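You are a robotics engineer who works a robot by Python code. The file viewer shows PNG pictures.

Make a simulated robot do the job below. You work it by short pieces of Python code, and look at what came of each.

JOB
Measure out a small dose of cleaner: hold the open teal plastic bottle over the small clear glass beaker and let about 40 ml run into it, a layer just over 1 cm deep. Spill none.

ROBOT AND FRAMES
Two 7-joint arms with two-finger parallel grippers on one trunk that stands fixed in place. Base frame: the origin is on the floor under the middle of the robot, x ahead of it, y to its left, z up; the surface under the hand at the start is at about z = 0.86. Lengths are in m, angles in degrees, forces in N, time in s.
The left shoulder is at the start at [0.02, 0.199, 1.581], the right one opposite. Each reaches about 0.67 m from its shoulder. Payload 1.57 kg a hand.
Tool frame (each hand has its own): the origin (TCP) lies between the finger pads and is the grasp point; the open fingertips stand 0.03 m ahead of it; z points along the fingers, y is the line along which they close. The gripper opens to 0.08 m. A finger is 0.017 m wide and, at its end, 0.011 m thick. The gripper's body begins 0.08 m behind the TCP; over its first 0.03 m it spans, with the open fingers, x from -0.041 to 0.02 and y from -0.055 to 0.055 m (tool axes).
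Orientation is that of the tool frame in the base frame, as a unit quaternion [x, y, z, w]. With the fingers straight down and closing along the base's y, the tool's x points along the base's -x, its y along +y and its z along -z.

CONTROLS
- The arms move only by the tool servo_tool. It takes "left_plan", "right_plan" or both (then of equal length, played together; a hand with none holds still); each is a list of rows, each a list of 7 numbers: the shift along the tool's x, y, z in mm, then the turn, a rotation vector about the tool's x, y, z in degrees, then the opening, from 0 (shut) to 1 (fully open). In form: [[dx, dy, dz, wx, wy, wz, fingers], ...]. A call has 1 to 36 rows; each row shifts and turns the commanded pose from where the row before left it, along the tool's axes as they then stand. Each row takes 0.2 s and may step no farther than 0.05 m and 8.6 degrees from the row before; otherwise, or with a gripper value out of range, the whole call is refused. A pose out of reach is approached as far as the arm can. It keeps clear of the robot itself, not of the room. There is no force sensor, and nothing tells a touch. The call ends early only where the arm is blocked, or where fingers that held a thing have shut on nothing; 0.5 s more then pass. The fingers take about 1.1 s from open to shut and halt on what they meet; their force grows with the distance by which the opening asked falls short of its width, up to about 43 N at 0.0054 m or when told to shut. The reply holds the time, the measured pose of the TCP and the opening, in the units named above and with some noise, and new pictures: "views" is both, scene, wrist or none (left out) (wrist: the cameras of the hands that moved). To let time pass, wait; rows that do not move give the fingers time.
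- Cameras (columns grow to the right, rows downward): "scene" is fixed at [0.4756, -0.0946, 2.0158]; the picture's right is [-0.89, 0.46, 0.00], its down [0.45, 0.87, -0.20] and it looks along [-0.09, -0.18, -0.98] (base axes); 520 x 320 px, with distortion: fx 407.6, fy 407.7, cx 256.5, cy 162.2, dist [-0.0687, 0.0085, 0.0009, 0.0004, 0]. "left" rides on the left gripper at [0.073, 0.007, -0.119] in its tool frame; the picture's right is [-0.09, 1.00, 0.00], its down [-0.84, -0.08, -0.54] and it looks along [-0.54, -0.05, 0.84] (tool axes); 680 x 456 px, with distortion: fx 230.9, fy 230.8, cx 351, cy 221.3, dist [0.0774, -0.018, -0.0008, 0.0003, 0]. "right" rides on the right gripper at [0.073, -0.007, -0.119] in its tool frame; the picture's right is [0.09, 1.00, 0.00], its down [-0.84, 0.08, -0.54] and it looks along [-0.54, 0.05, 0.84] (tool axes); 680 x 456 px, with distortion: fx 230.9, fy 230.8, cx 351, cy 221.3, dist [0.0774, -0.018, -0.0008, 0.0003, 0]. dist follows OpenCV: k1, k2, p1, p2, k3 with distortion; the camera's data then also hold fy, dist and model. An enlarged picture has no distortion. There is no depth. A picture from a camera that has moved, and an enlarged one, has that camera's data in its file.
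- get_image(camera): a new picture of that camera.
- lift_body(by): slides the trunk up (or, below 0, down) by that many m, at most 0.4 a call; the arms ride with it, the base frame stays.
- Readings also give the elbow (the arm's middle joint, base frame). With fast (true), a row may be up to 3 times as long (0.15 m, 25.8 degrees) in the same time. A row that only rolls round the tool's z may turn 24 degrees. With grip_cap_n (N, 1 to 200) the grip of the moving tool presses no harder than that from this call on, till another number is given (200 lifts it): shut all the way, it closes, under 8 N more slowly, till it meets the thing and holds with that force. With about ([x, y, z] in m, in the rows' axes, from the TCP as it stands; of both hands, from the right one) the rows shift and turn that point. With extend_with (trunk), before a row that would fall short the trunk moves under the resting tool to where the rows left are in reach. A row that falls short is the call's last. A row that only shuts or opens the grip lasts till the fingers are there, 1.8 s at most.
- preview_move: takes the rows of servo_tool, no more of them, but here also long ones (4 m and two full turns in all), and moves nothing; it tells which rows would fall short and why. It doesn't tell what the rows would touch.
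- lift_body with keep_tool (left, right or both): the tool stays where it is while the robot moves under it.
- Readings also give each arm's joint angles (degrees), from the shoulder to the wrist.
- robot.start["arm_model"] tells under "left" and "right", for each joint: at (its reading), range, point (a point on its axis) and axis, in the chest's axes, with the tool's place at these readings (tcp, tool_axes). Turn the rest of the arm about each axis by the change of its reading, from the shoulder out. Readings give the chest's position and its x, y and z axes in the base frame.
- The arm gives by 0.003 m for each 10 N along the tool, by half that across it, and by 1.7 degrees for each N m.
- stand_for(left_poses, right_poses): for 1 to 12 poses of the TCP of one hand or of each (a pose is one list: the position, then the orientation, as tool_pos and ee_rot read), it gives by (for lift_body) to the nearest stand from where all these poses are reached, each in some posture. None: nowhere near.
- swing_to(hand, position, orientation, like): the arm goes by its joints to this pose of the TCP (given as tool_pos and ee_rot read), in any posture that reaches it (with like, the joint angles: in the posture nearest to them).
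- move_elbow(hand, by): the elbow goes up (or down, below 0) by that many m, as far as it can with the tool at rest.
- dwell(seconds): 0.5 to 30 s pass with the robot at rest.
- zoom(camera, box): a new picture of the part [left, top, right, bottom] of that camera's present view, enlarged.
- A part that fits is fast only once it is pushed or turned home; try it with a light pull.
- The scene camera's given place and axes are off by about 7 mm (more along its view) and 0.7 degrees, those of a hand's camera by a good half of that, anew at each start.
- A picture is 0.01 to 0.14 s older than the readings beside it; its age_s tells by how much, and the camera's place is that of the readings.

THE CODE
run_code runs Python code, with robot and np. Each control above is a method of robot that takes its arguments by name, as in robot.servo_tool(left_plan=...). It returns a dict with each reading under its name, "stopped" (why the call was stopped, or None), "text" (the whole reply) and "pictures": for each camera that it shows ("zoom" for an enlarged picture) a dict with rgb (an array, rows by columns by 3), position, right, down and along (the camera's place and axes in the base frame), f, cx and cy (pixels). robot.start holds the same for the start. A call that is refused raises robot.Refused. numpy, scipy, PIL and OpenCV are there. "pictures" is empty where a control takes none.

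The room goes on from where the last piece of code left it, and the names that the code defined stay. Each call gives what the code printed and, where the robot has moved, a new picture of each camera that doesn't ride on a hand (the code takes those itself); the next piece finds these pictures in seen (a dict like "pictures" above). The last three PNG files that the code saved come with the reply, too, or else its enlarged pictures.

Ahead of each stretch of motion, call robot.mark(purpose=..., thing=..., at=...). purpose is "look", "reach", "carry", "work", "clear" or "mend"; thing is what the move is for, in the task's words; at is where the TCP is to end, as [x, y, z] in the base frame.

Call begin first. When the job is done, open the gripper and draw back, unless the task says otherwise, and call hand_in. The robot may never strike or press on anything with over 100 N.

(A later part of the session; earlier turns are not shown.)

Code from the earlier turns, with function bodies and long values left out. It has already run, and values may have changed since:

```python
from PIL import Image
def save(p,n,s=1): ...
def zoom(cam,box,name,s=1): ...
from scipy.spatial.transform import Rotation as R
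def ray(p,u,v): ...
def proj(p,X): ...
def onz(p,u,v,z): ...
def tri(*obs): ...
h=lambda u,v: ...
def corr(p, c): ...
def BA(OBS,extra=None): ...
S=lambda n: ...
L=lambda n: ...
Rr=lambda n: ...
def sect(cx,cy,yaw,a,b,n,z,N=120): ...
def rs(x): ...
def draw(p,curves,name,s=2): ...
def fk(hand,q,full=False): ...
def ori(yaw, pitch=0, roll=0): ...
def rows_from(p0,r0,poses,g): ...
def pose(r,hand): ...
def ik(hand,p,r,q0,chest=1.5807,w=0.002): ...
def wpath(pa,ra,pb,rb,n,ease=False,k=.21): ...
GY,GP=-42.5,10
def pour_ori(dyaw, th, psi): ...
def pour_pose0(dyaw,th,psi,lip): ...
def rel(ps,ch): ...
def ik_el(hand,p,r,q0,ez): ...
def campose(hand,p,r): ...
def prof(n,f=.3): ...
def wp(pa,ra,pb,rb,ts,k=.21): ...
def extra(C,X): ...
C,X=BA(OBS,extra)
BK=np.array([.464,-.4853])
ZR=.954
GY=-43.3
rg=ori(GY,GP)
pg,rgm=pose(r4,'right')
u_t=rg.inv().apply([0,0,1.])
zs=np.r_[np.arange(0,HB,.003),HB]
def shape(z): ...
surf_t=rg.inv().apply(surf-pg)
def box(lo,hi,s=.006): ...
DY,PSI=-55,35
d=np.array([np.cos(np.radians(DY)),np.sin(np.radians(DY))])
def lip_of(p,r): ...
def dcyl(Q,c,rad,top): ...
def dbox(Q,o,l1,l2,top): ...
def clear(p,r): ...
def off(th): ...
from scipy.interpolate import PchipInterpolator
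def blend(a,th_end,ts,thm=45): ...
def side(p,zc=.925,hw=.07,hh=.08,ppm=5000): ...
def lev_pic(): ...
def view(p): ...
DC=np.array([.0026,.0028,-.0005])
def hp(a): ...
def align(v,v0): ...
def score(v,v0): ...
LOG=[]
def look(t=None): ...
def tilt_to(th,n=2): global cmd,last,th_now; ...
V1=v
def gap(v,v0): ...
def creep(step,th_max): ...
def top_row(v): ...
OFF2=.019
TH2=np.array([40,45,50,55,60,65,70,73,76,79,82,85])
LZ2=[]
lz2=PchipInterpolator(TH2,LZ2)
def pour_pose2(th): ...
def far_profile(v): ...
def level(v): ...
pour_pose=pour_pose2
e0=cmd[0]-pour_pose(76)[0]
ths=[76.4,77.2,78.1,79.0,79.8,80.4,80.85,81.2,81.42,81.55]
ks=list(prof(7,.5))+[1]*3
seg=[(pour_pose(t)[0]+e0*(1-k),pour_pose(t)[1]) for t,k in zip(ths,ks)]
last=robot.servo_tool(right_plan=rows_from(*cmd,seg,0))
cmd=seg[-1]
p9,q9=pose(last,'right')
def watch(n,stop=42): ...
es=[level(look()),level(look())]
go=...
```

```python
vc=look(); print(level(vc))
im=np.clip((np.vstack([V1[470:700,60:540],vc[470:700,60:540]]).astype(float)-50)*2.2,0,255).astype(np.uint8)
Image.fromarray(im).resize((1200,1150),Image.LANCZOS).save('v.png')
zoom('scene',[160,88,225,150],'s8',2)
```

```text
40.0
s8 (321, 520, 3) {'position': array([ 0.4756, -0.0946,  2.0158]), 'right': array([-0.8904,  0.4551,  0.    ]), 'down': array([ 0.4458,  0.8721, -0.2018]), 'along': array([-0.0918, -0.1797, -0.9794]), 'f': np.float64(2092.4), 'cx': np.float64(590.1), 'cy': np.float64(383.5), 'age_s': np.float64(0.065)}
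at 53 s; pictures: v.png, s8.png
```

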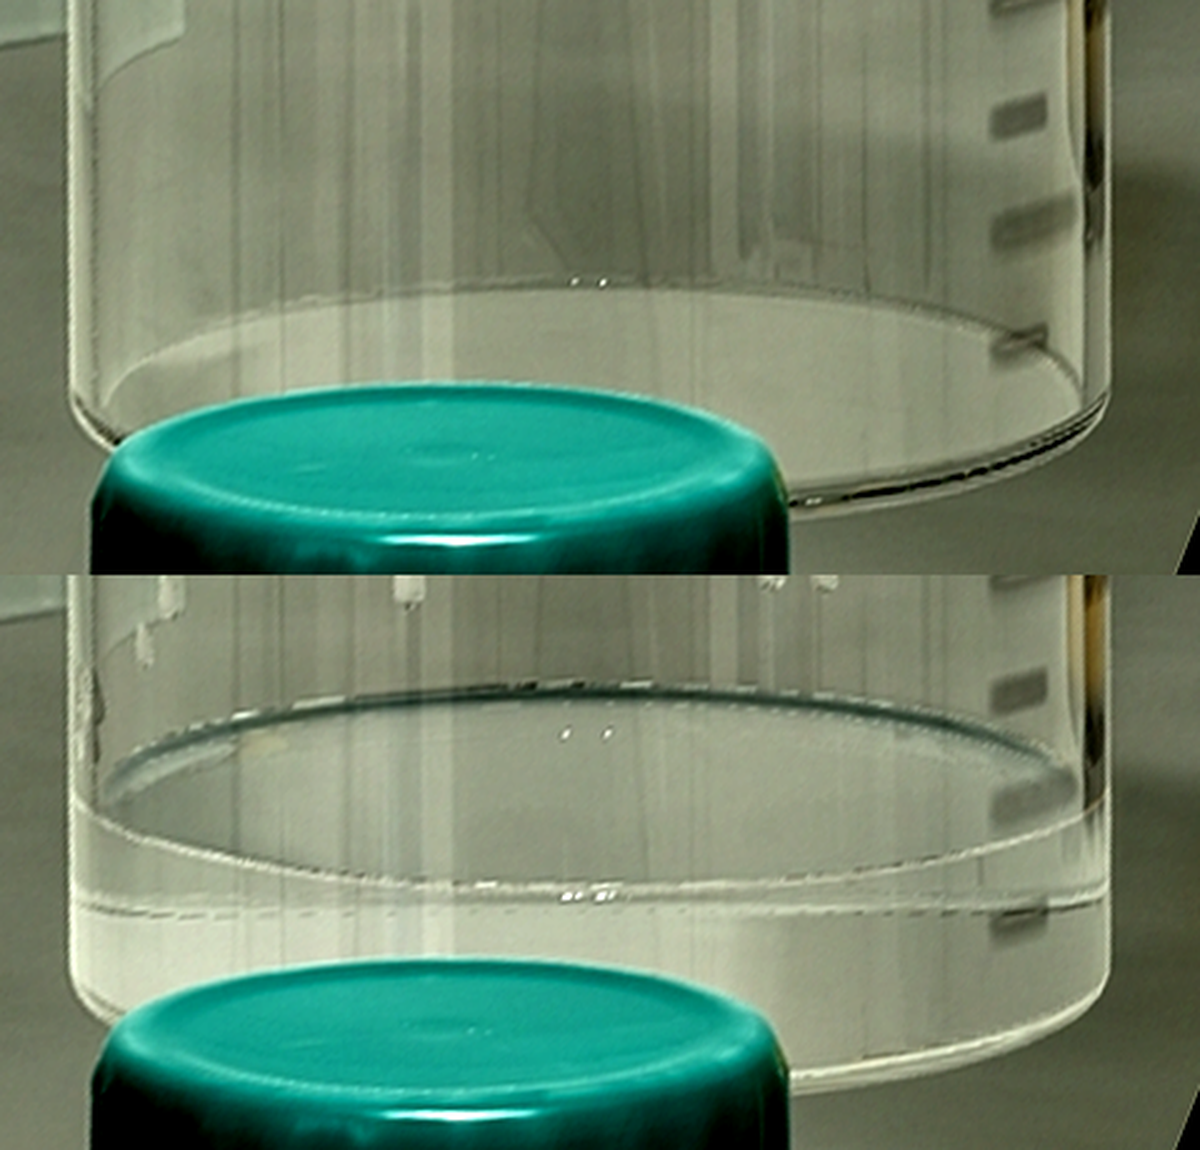

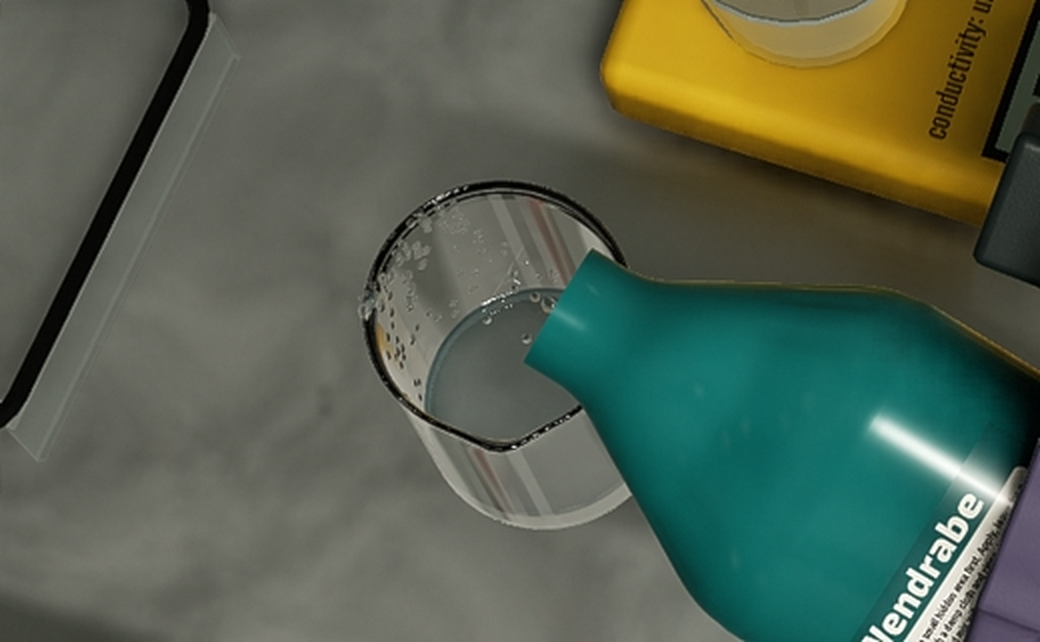

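```python
from scipy.ndimage import gaussian_filter1d
ch=last['chest position'][2]
above=(np.r_[pg[:2],.958+ch-1.0414],rg)
keys=[pour_pose2(t) for t in np.arange(76,44,-1.)]
keys=[(np.r_[p[:2],max(p[2],cmd[0][2]+.025*i/31)],r) for i,(p,r) in enumerate(keys)]
mid2=(np.array([.415,-.255,1.015]),ori(-14,GP))
keys+=wp(*keys[-1],*mid2,np.linspace(0,1,49)[1:],k=0)+wp(*mid2,*above,np.linspace(0,1,46)[1:],k=0)
Pk=np.array([k[0] for k in keys]); Qk=np.array([k[1].as_quat() for k in keys]); Qk*=np.sign(Qk@Qk[60])[:,None]
def smooth(A,s=6):
    E=np.vstack([2*A[0]-A[30:0:-1],A,2*A[-1]-A[-2:-32:-1]]); return gaussian_filter1d(E,s,axis=0)[30:-30]
Pk,Qk=smooth(Pk),smooth(Qk); ix=np.arange(len(keys)); seg=[]
for t in prof(30,.2)*(len(keys)-1):
    seg.append((np.array([np.interp(t,ix,Pk[:,j]) for j in range(3)]),R.from_quat([np.interp(t,ix,Qk[:,j]) for j in range(4)])))
cl=[clear(p-DC,r) for p,r in seg]; print({k:round(float(min(c[k] for c in cl)),3) for k in cl[0]})
rows=rows_from(*cmd,seg,0); pv=robot.preview_move(right_plan=rows); print(pv['text'])
if 'every row is in reach' in pv['text'] and min(min(c.values()) for c in cl)>.006:
    robot.mark(purpose='carry',thing='open teal plastic bottle',at=[float(a) for a in pg])
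    r10=robot.servo_tool(right_plan=rows); print(r10['text']); cmd=seg[-1]
    p10,q10=pose(r10,'right'); print(p10-cmd[0],np.degrees((cmd[1].inv()*q10).as_rotvec()))
    zoom('left',[30,0,330,270],'l9'); draw(L('l9'),[p10+q10.apply(surf_t[i*72:(i+1)*72]) for i in (0,30,56,len(zs)-1)],'l9.png')
    zoom('scene',[185,232,285,300],'s9'); draw(S('s9'),[p10+q10.apply(surf_t[-72:])],'s9.png')
```

```text
{'beaker': 0.008, 'table': 0.025, 'cap': 0.055, 'cup': 0.054, 'meter': 0.054, 'oven': 0.064, 'handle': 0.026}
every row is in reach
t: 59.8
left_tool_pos: [0.5899, 0.1527, 1.0775]
left_ee_rot: [0.299, 0.706, -0.252, 0.591]
left_finger_gap: 0.0799
left_joint angles: [68.5, 27.7, -31.2, 50.9, 100.0, -51.3, -53.8]
left_elbow: [0.2313, 0.2967, 1.0592]
right_tool_pos: [0.5531, -0.0999, 1.0322]
right_ee_rot: [0.282, 0.713, -0.232, 0.598]
right_finger_gap: 0.061
right_joint angles: [84.7, -14.7, -94.5, 35.8, 10.1, -92.5, 97.0]
right_elbow: [0.2464, -0.1125, 1.0953]
right joints allow a turn about the tool's z of: [80.0, -280.0]
trunk travel left (down, up): [-0.491, 0.749]
chest position: [-0.0006, 0.0008, 1.116]
chest axes: [[1.0, 0.0, -0.001], [0.0, 1.0, 0.0001], [0.001, -0.0001, 1.0]]
[ 0.0007 -0.0006  0.0013] [-0.5078  0.1726  0.2847]
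l9 (455, 680, 3) {'position': array([0.5028, 0.251 , 1.0254]), 'right': array([0.7282, 0.68  , 0.0857]), 'down': array([-0.322 ,  0.2291,  0.9186]), 'along': array([ 0.6051, -0.6966,  0.3858]), 'f': np.float64(406.7), 'cx': np.float64(587.8), 'cy': np.float64(369.8), 'age_s': np.float64(0.036)}
s9 (321, 520, 3) {'position': array([ 0.4756, -0.0946,  2.0158]), 'right': array([-0.8904,  0.4551,  0.    ]), 'down': array([ 0.4458,  0.8721, -0.2018]), 'along': array([-0.0918, -0.1797, -0.9794]), 'f': np.float64(1891.2), 'cx': np.float64(360.9), 'cy': np.float64(-324.2), 'age_s': np.float64(0.094)}
at 60 s; pictures: scene, l9.png, s9.png
```

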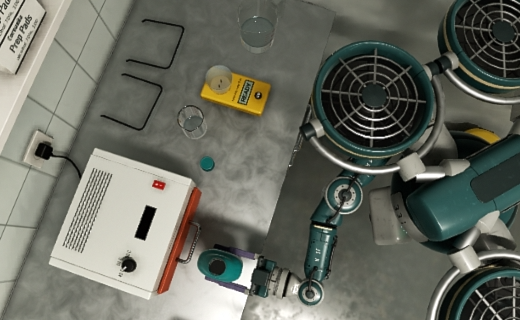

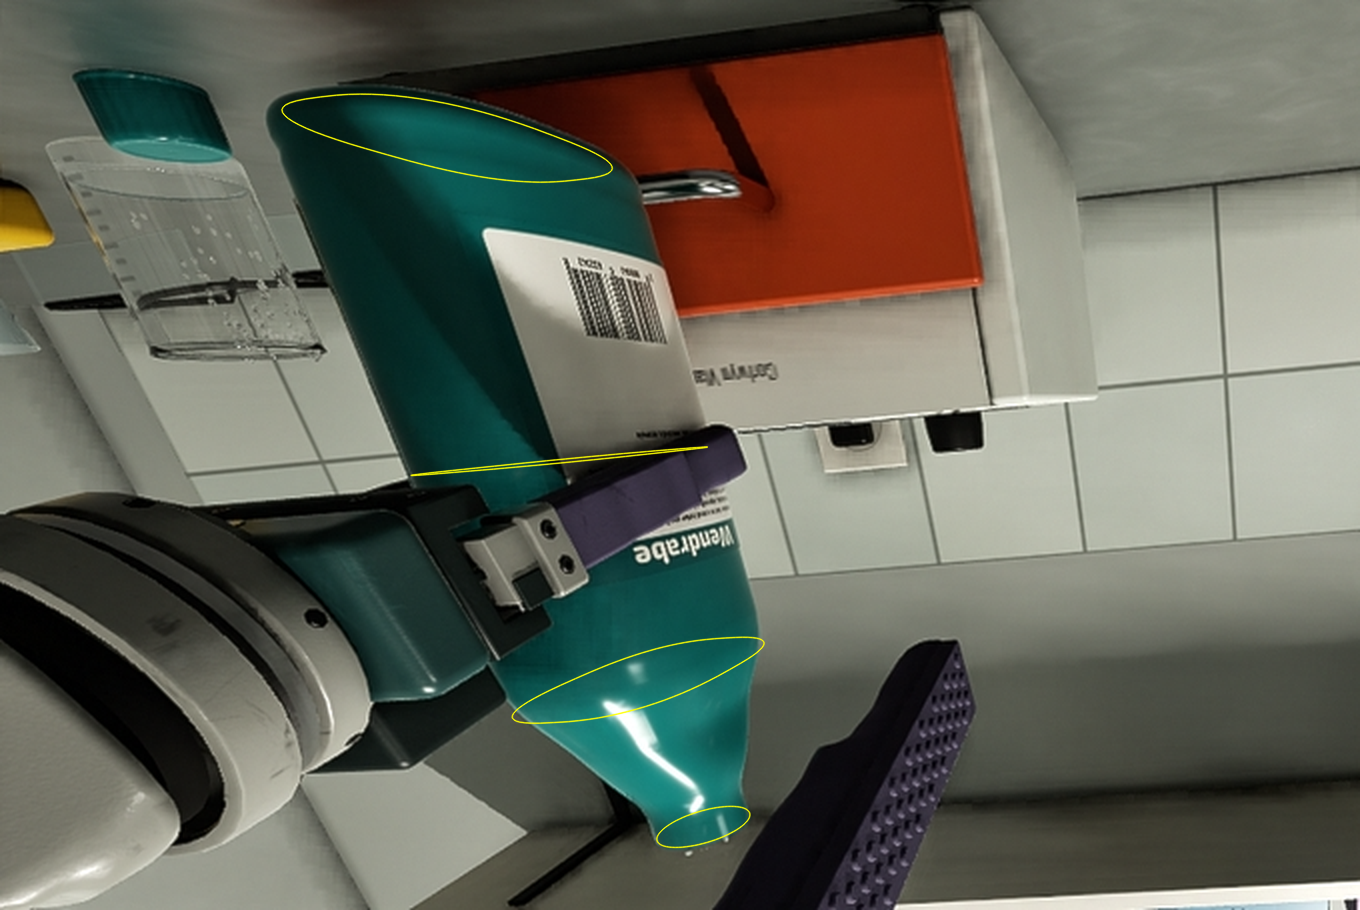

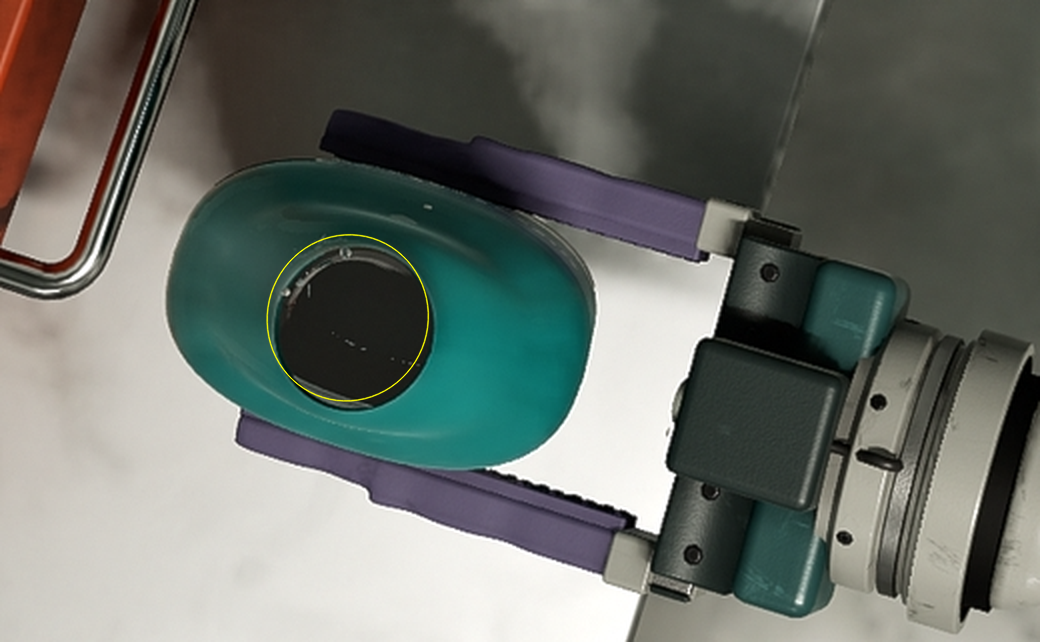

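```python
robot.mark(purpose='carry',thing='open teal plastic bottle',at=[float(a) for a in pg])
r11=robot.lift_body(by=-0.0742); print(r11['text'])
p11,q11=pose(r11,'right')
zoom('left',[10,10,210,160],'l10',2)
for back,yaw2 in [(.13,-30),(.12,-33),(.10,-43.3)]:
    seg=[]
    for t in prof(9):
        k=np.clip((t*back-.075)/(back-.075),0,1)**1.5
        seg.append((p11-ori(GY).apply([0,0,back*t])+[0,0,.02*t],ori(GY+(yaw2-GY)*k,GP)))
    print(back,yaw2,robot.preview_move(right_plan=rows_from(p11,rg,seg,1))['text'])
for back in (.11,.12,.13):
    seg=[(p11-ori(GY).apply([0,0,back*t])+[0,0,.015*t],rg) for t in prof(8)]
    print(back,robot.preview_move(right_plan=rows_from(p11,rg,seg,1))['text'])
```

```text
t: 61.3
left_tool_pos: [0.5901, 0.1528, 1.0041]
left_ee_rot: [0.299, 0.705, -0.252, 0.591]
left_finger_gap: 0.0799
left_joint angles: [69.0, 27.9, -32.2, 50.5, 100.9, -51.0, -54.0]
left_elbow: [0.231, 0.3011, 0.9817]
right_tool_pos: [0.5542, -0.0984, 0.9587]
right_ee_rot: [0.283, 0.713, -0.238, 0.596]
right_finger_gap: 0.061
right_joint angles: [84.8, -16.7, -95.0, 32.0, 10.6, -91.2, 96.3]
right_elbow: [0.2405, -0.1051, 1.0199]
trunk travel left (down, up): [-0.417, 0.823]
chest position: [-0.0009, -0.0003, 1.0413]
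chest axes: [[1.0, 0.0, -0.0008], [0.0, 1.0, 0.0002], [0.0008, -0.0002, 1.0]]
l10 (455, 680, 3) {'position': array([0.5045, 0.251 , 0.9522]), 'right': array([0.7265, 0.6815, 0.088 ]), 'down': array([-0.3238,  0.2265,  0.9186]), 'along': array([ 0.6062, -0.6958,  0.3853]), 'f': np.float64(739.3), 'cx': np.float64(1057.9), 'cy': np.float64(635.9), 'age_s': np.float64(0.047)}
0.13 -30 every row is in reach
0.12 -33 every row is in reach
0.1 -43.3 every row is in reach
0.11 every row is in reach
0.12 every row is in reach
0.13 right hand would fall short: row 7, 8 (row 7: joint 2, 6 at its end (1 is at the shoulder); short by 0.005 m and 0.0 degrees; no clear posture reaches the last pose from here; it does with the tool turned by [9.0, 6.0, 10.0] degrees about the base axes; with extend_with the robot looks for a place from which the rows are in reach)
at 61 s; pictures: scene, l10.png
```

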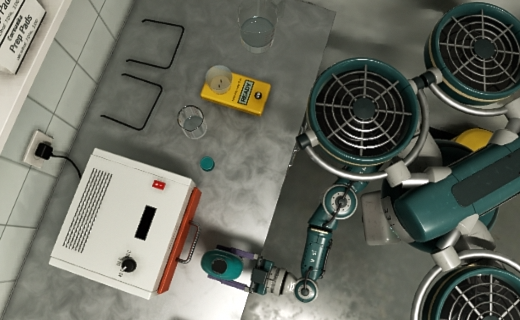

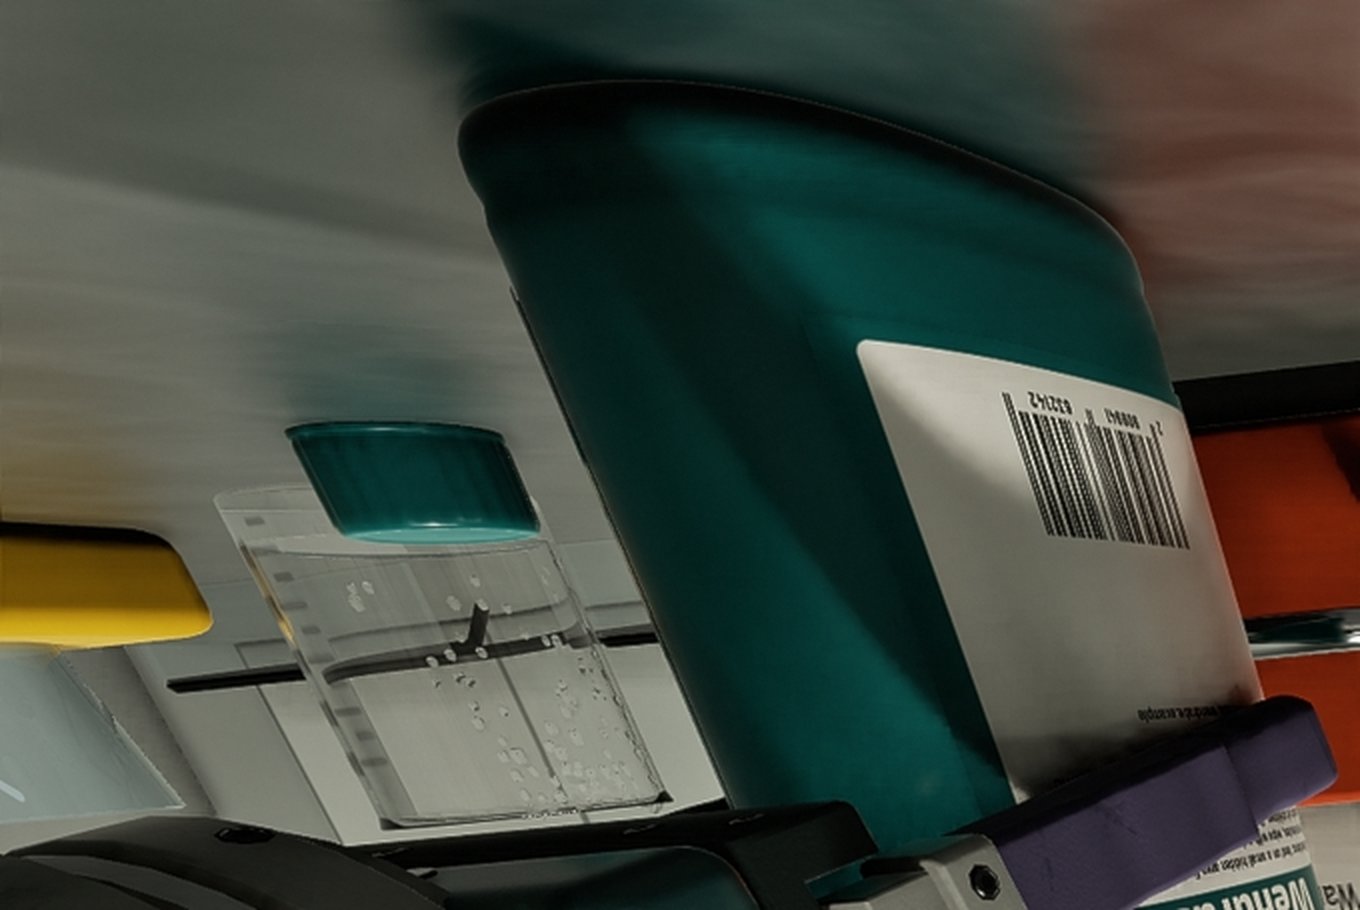

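```python
back,yaw2=.13,-30; seg=[]
for t in prof(9):
    k=np.clip((t*back-.075)/(back-.075),0,1)**1.5
    seg.append((p11-ori(GY).apply([0,0,back*t])+[0,0,.02*t],ori(GY+(yaw2-GY)*k,GP)))
robot.mark(purpose='clear',thing='open teal plastic bottle',at=[float(a) for a in seg[-1][0]])
r12=robot.servo_tool(right_plan=[[0,0,0,0,0,0,1]]+rows_from(p11,rg,seg,1)); print(r12['text'])
zoom('scene',[140,80,330,310],'sf',2)
zoom('scene',[160,92,235,175],'sf2',2)
pR=robot.get_image(camera='right')['pictures']['right']; uv=proj(corr(pR,C['right']),[*BK,.905])[0]; print(uv)
x0=int(max(0,uv[0]-75)); y0=int(max(0,uv[1]-70))
if uv[0]>20:
    p=robot.zoom(camera='right',box=[x0,y0,x0+160,y0+140])['pictures']['zoom']; Image.fromarray(p['rgb'][::-1,::-1]).resize((1360,910),Image.LANCZOS).save('rf.png')
```

```text
t: 64.7
left_tool_pos: [0.5904, 0.1523, 1.0038]
left_ee_rot: [0.3, 0.705, -0.253, 0.591]
left_finger_gap: 0.0799
left_joint angles: [68.6, 27.8, -31.9, 50.5, 100.7, -51.0, -54.2]
left_elbow: [0.2318, 0.297, 0.9867]
right_tool_pos: [0.4571, -0.0095, 0.9784]
right_ee_rot: [0.199, 0.741, -0.167, 0.62]
right_finger_gap: 0.0799
right_joint angles: [94.7, -12.7, -102.2, 77.0, 24.8, -115.3, 108.2]
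right_elbow: [0.2487, -0.1234, 1.0579]
right joints allow a turn about the tool's z of: [60.0, -10.0]
trunk travel left (down, up): [-0.417, 0.823]
chest position: [0.0006, -0.0008, 1.0429]
chest axes: [[1.0, 0.0, 0.0], [0.0, 1.0, 0.0], [0.0, 0.0, 1.0]]
sf (321, 520, 3) {'position': array([ 0.4756, -0.0946,  2.0158]), 'right': array([-0.8904,  0.4551,  0.    ]), 'down': array([ 0.4458,  0.8721, -0.2018]), 'along': array([-0.0918, -0.1797, -0.9794]), 'f': np.float64(562.0), 'cx': np.float64(290.2), 'cy': np.float64(114.3), 'age_s': np.float64(0.105)}
sf2 (321, 520, 3) {'position': array([ 0.4756, -0.0946,  2.0158]), 'right': array([-0.8904,  0.4551,  0.    ]), 'down': array([ 0.4458,  0.8721, -0.2018]), 'along': array([-0.0918, -0.1797, -0.9794]), 'f': np.float64(1568.3), 'cx': np.float64(488.2), 'cy': np.float64(271.7), 'age_s': np.float64(0.105)}
[38.1046 69.049 ]
at 65 s; pictures: scene, sf.png, sf2.png, rf.png
```

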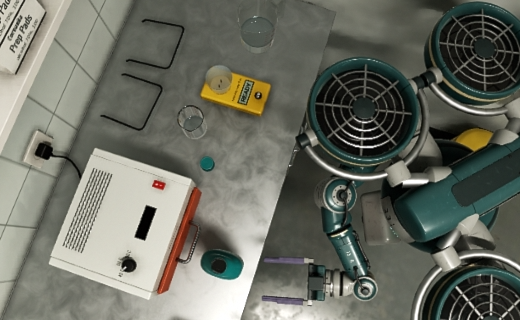

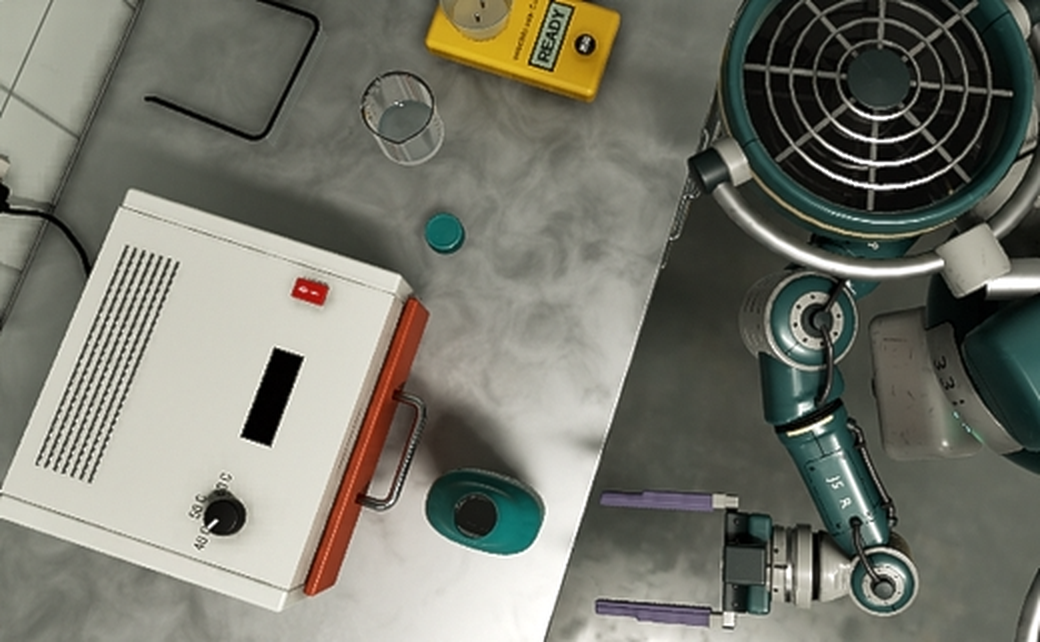

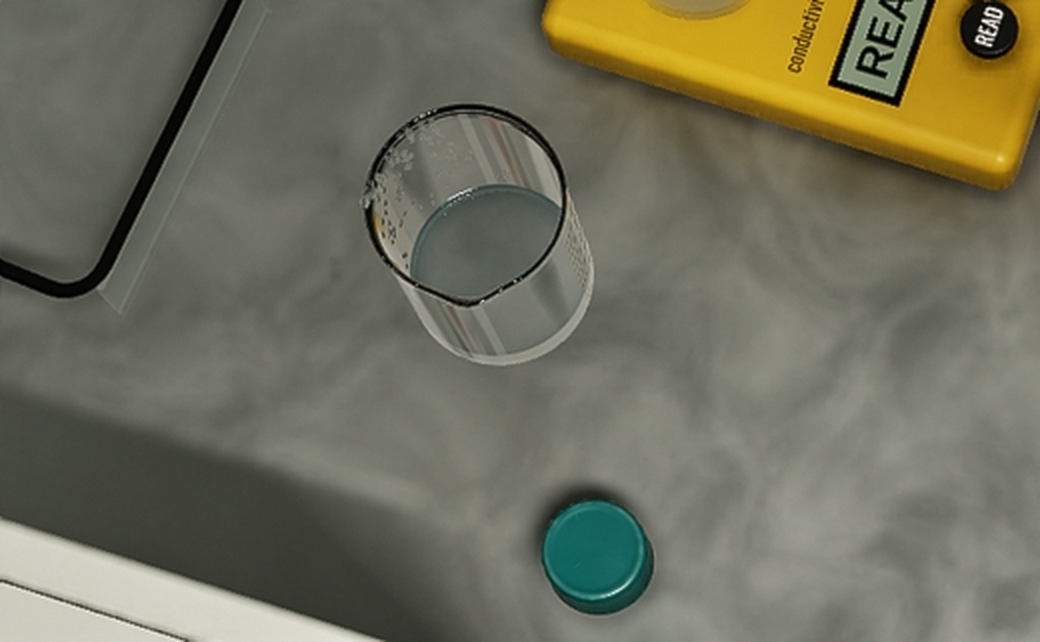

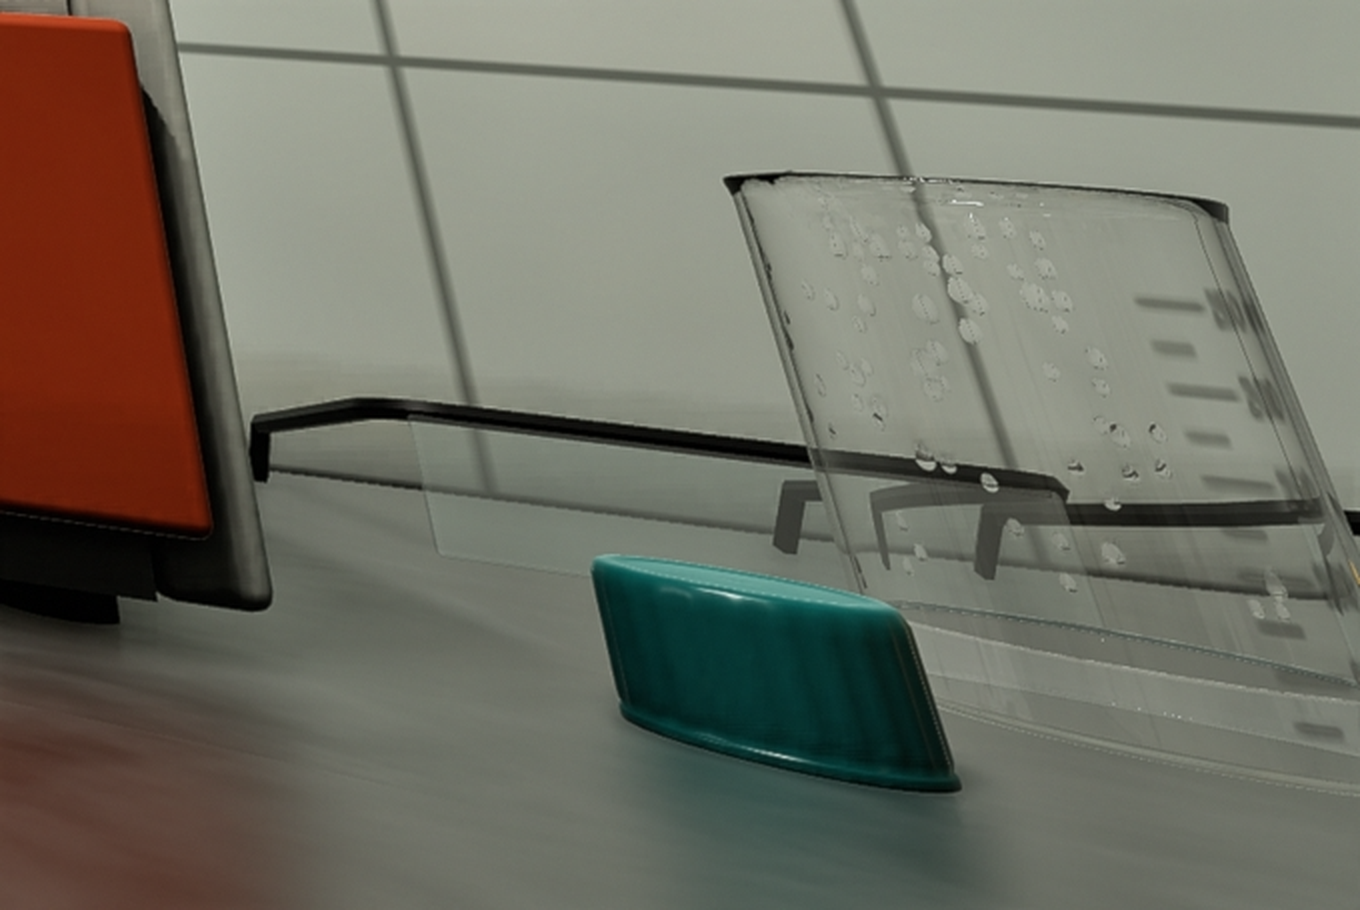

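Request:
hand_in()

```text
Handed in.
```

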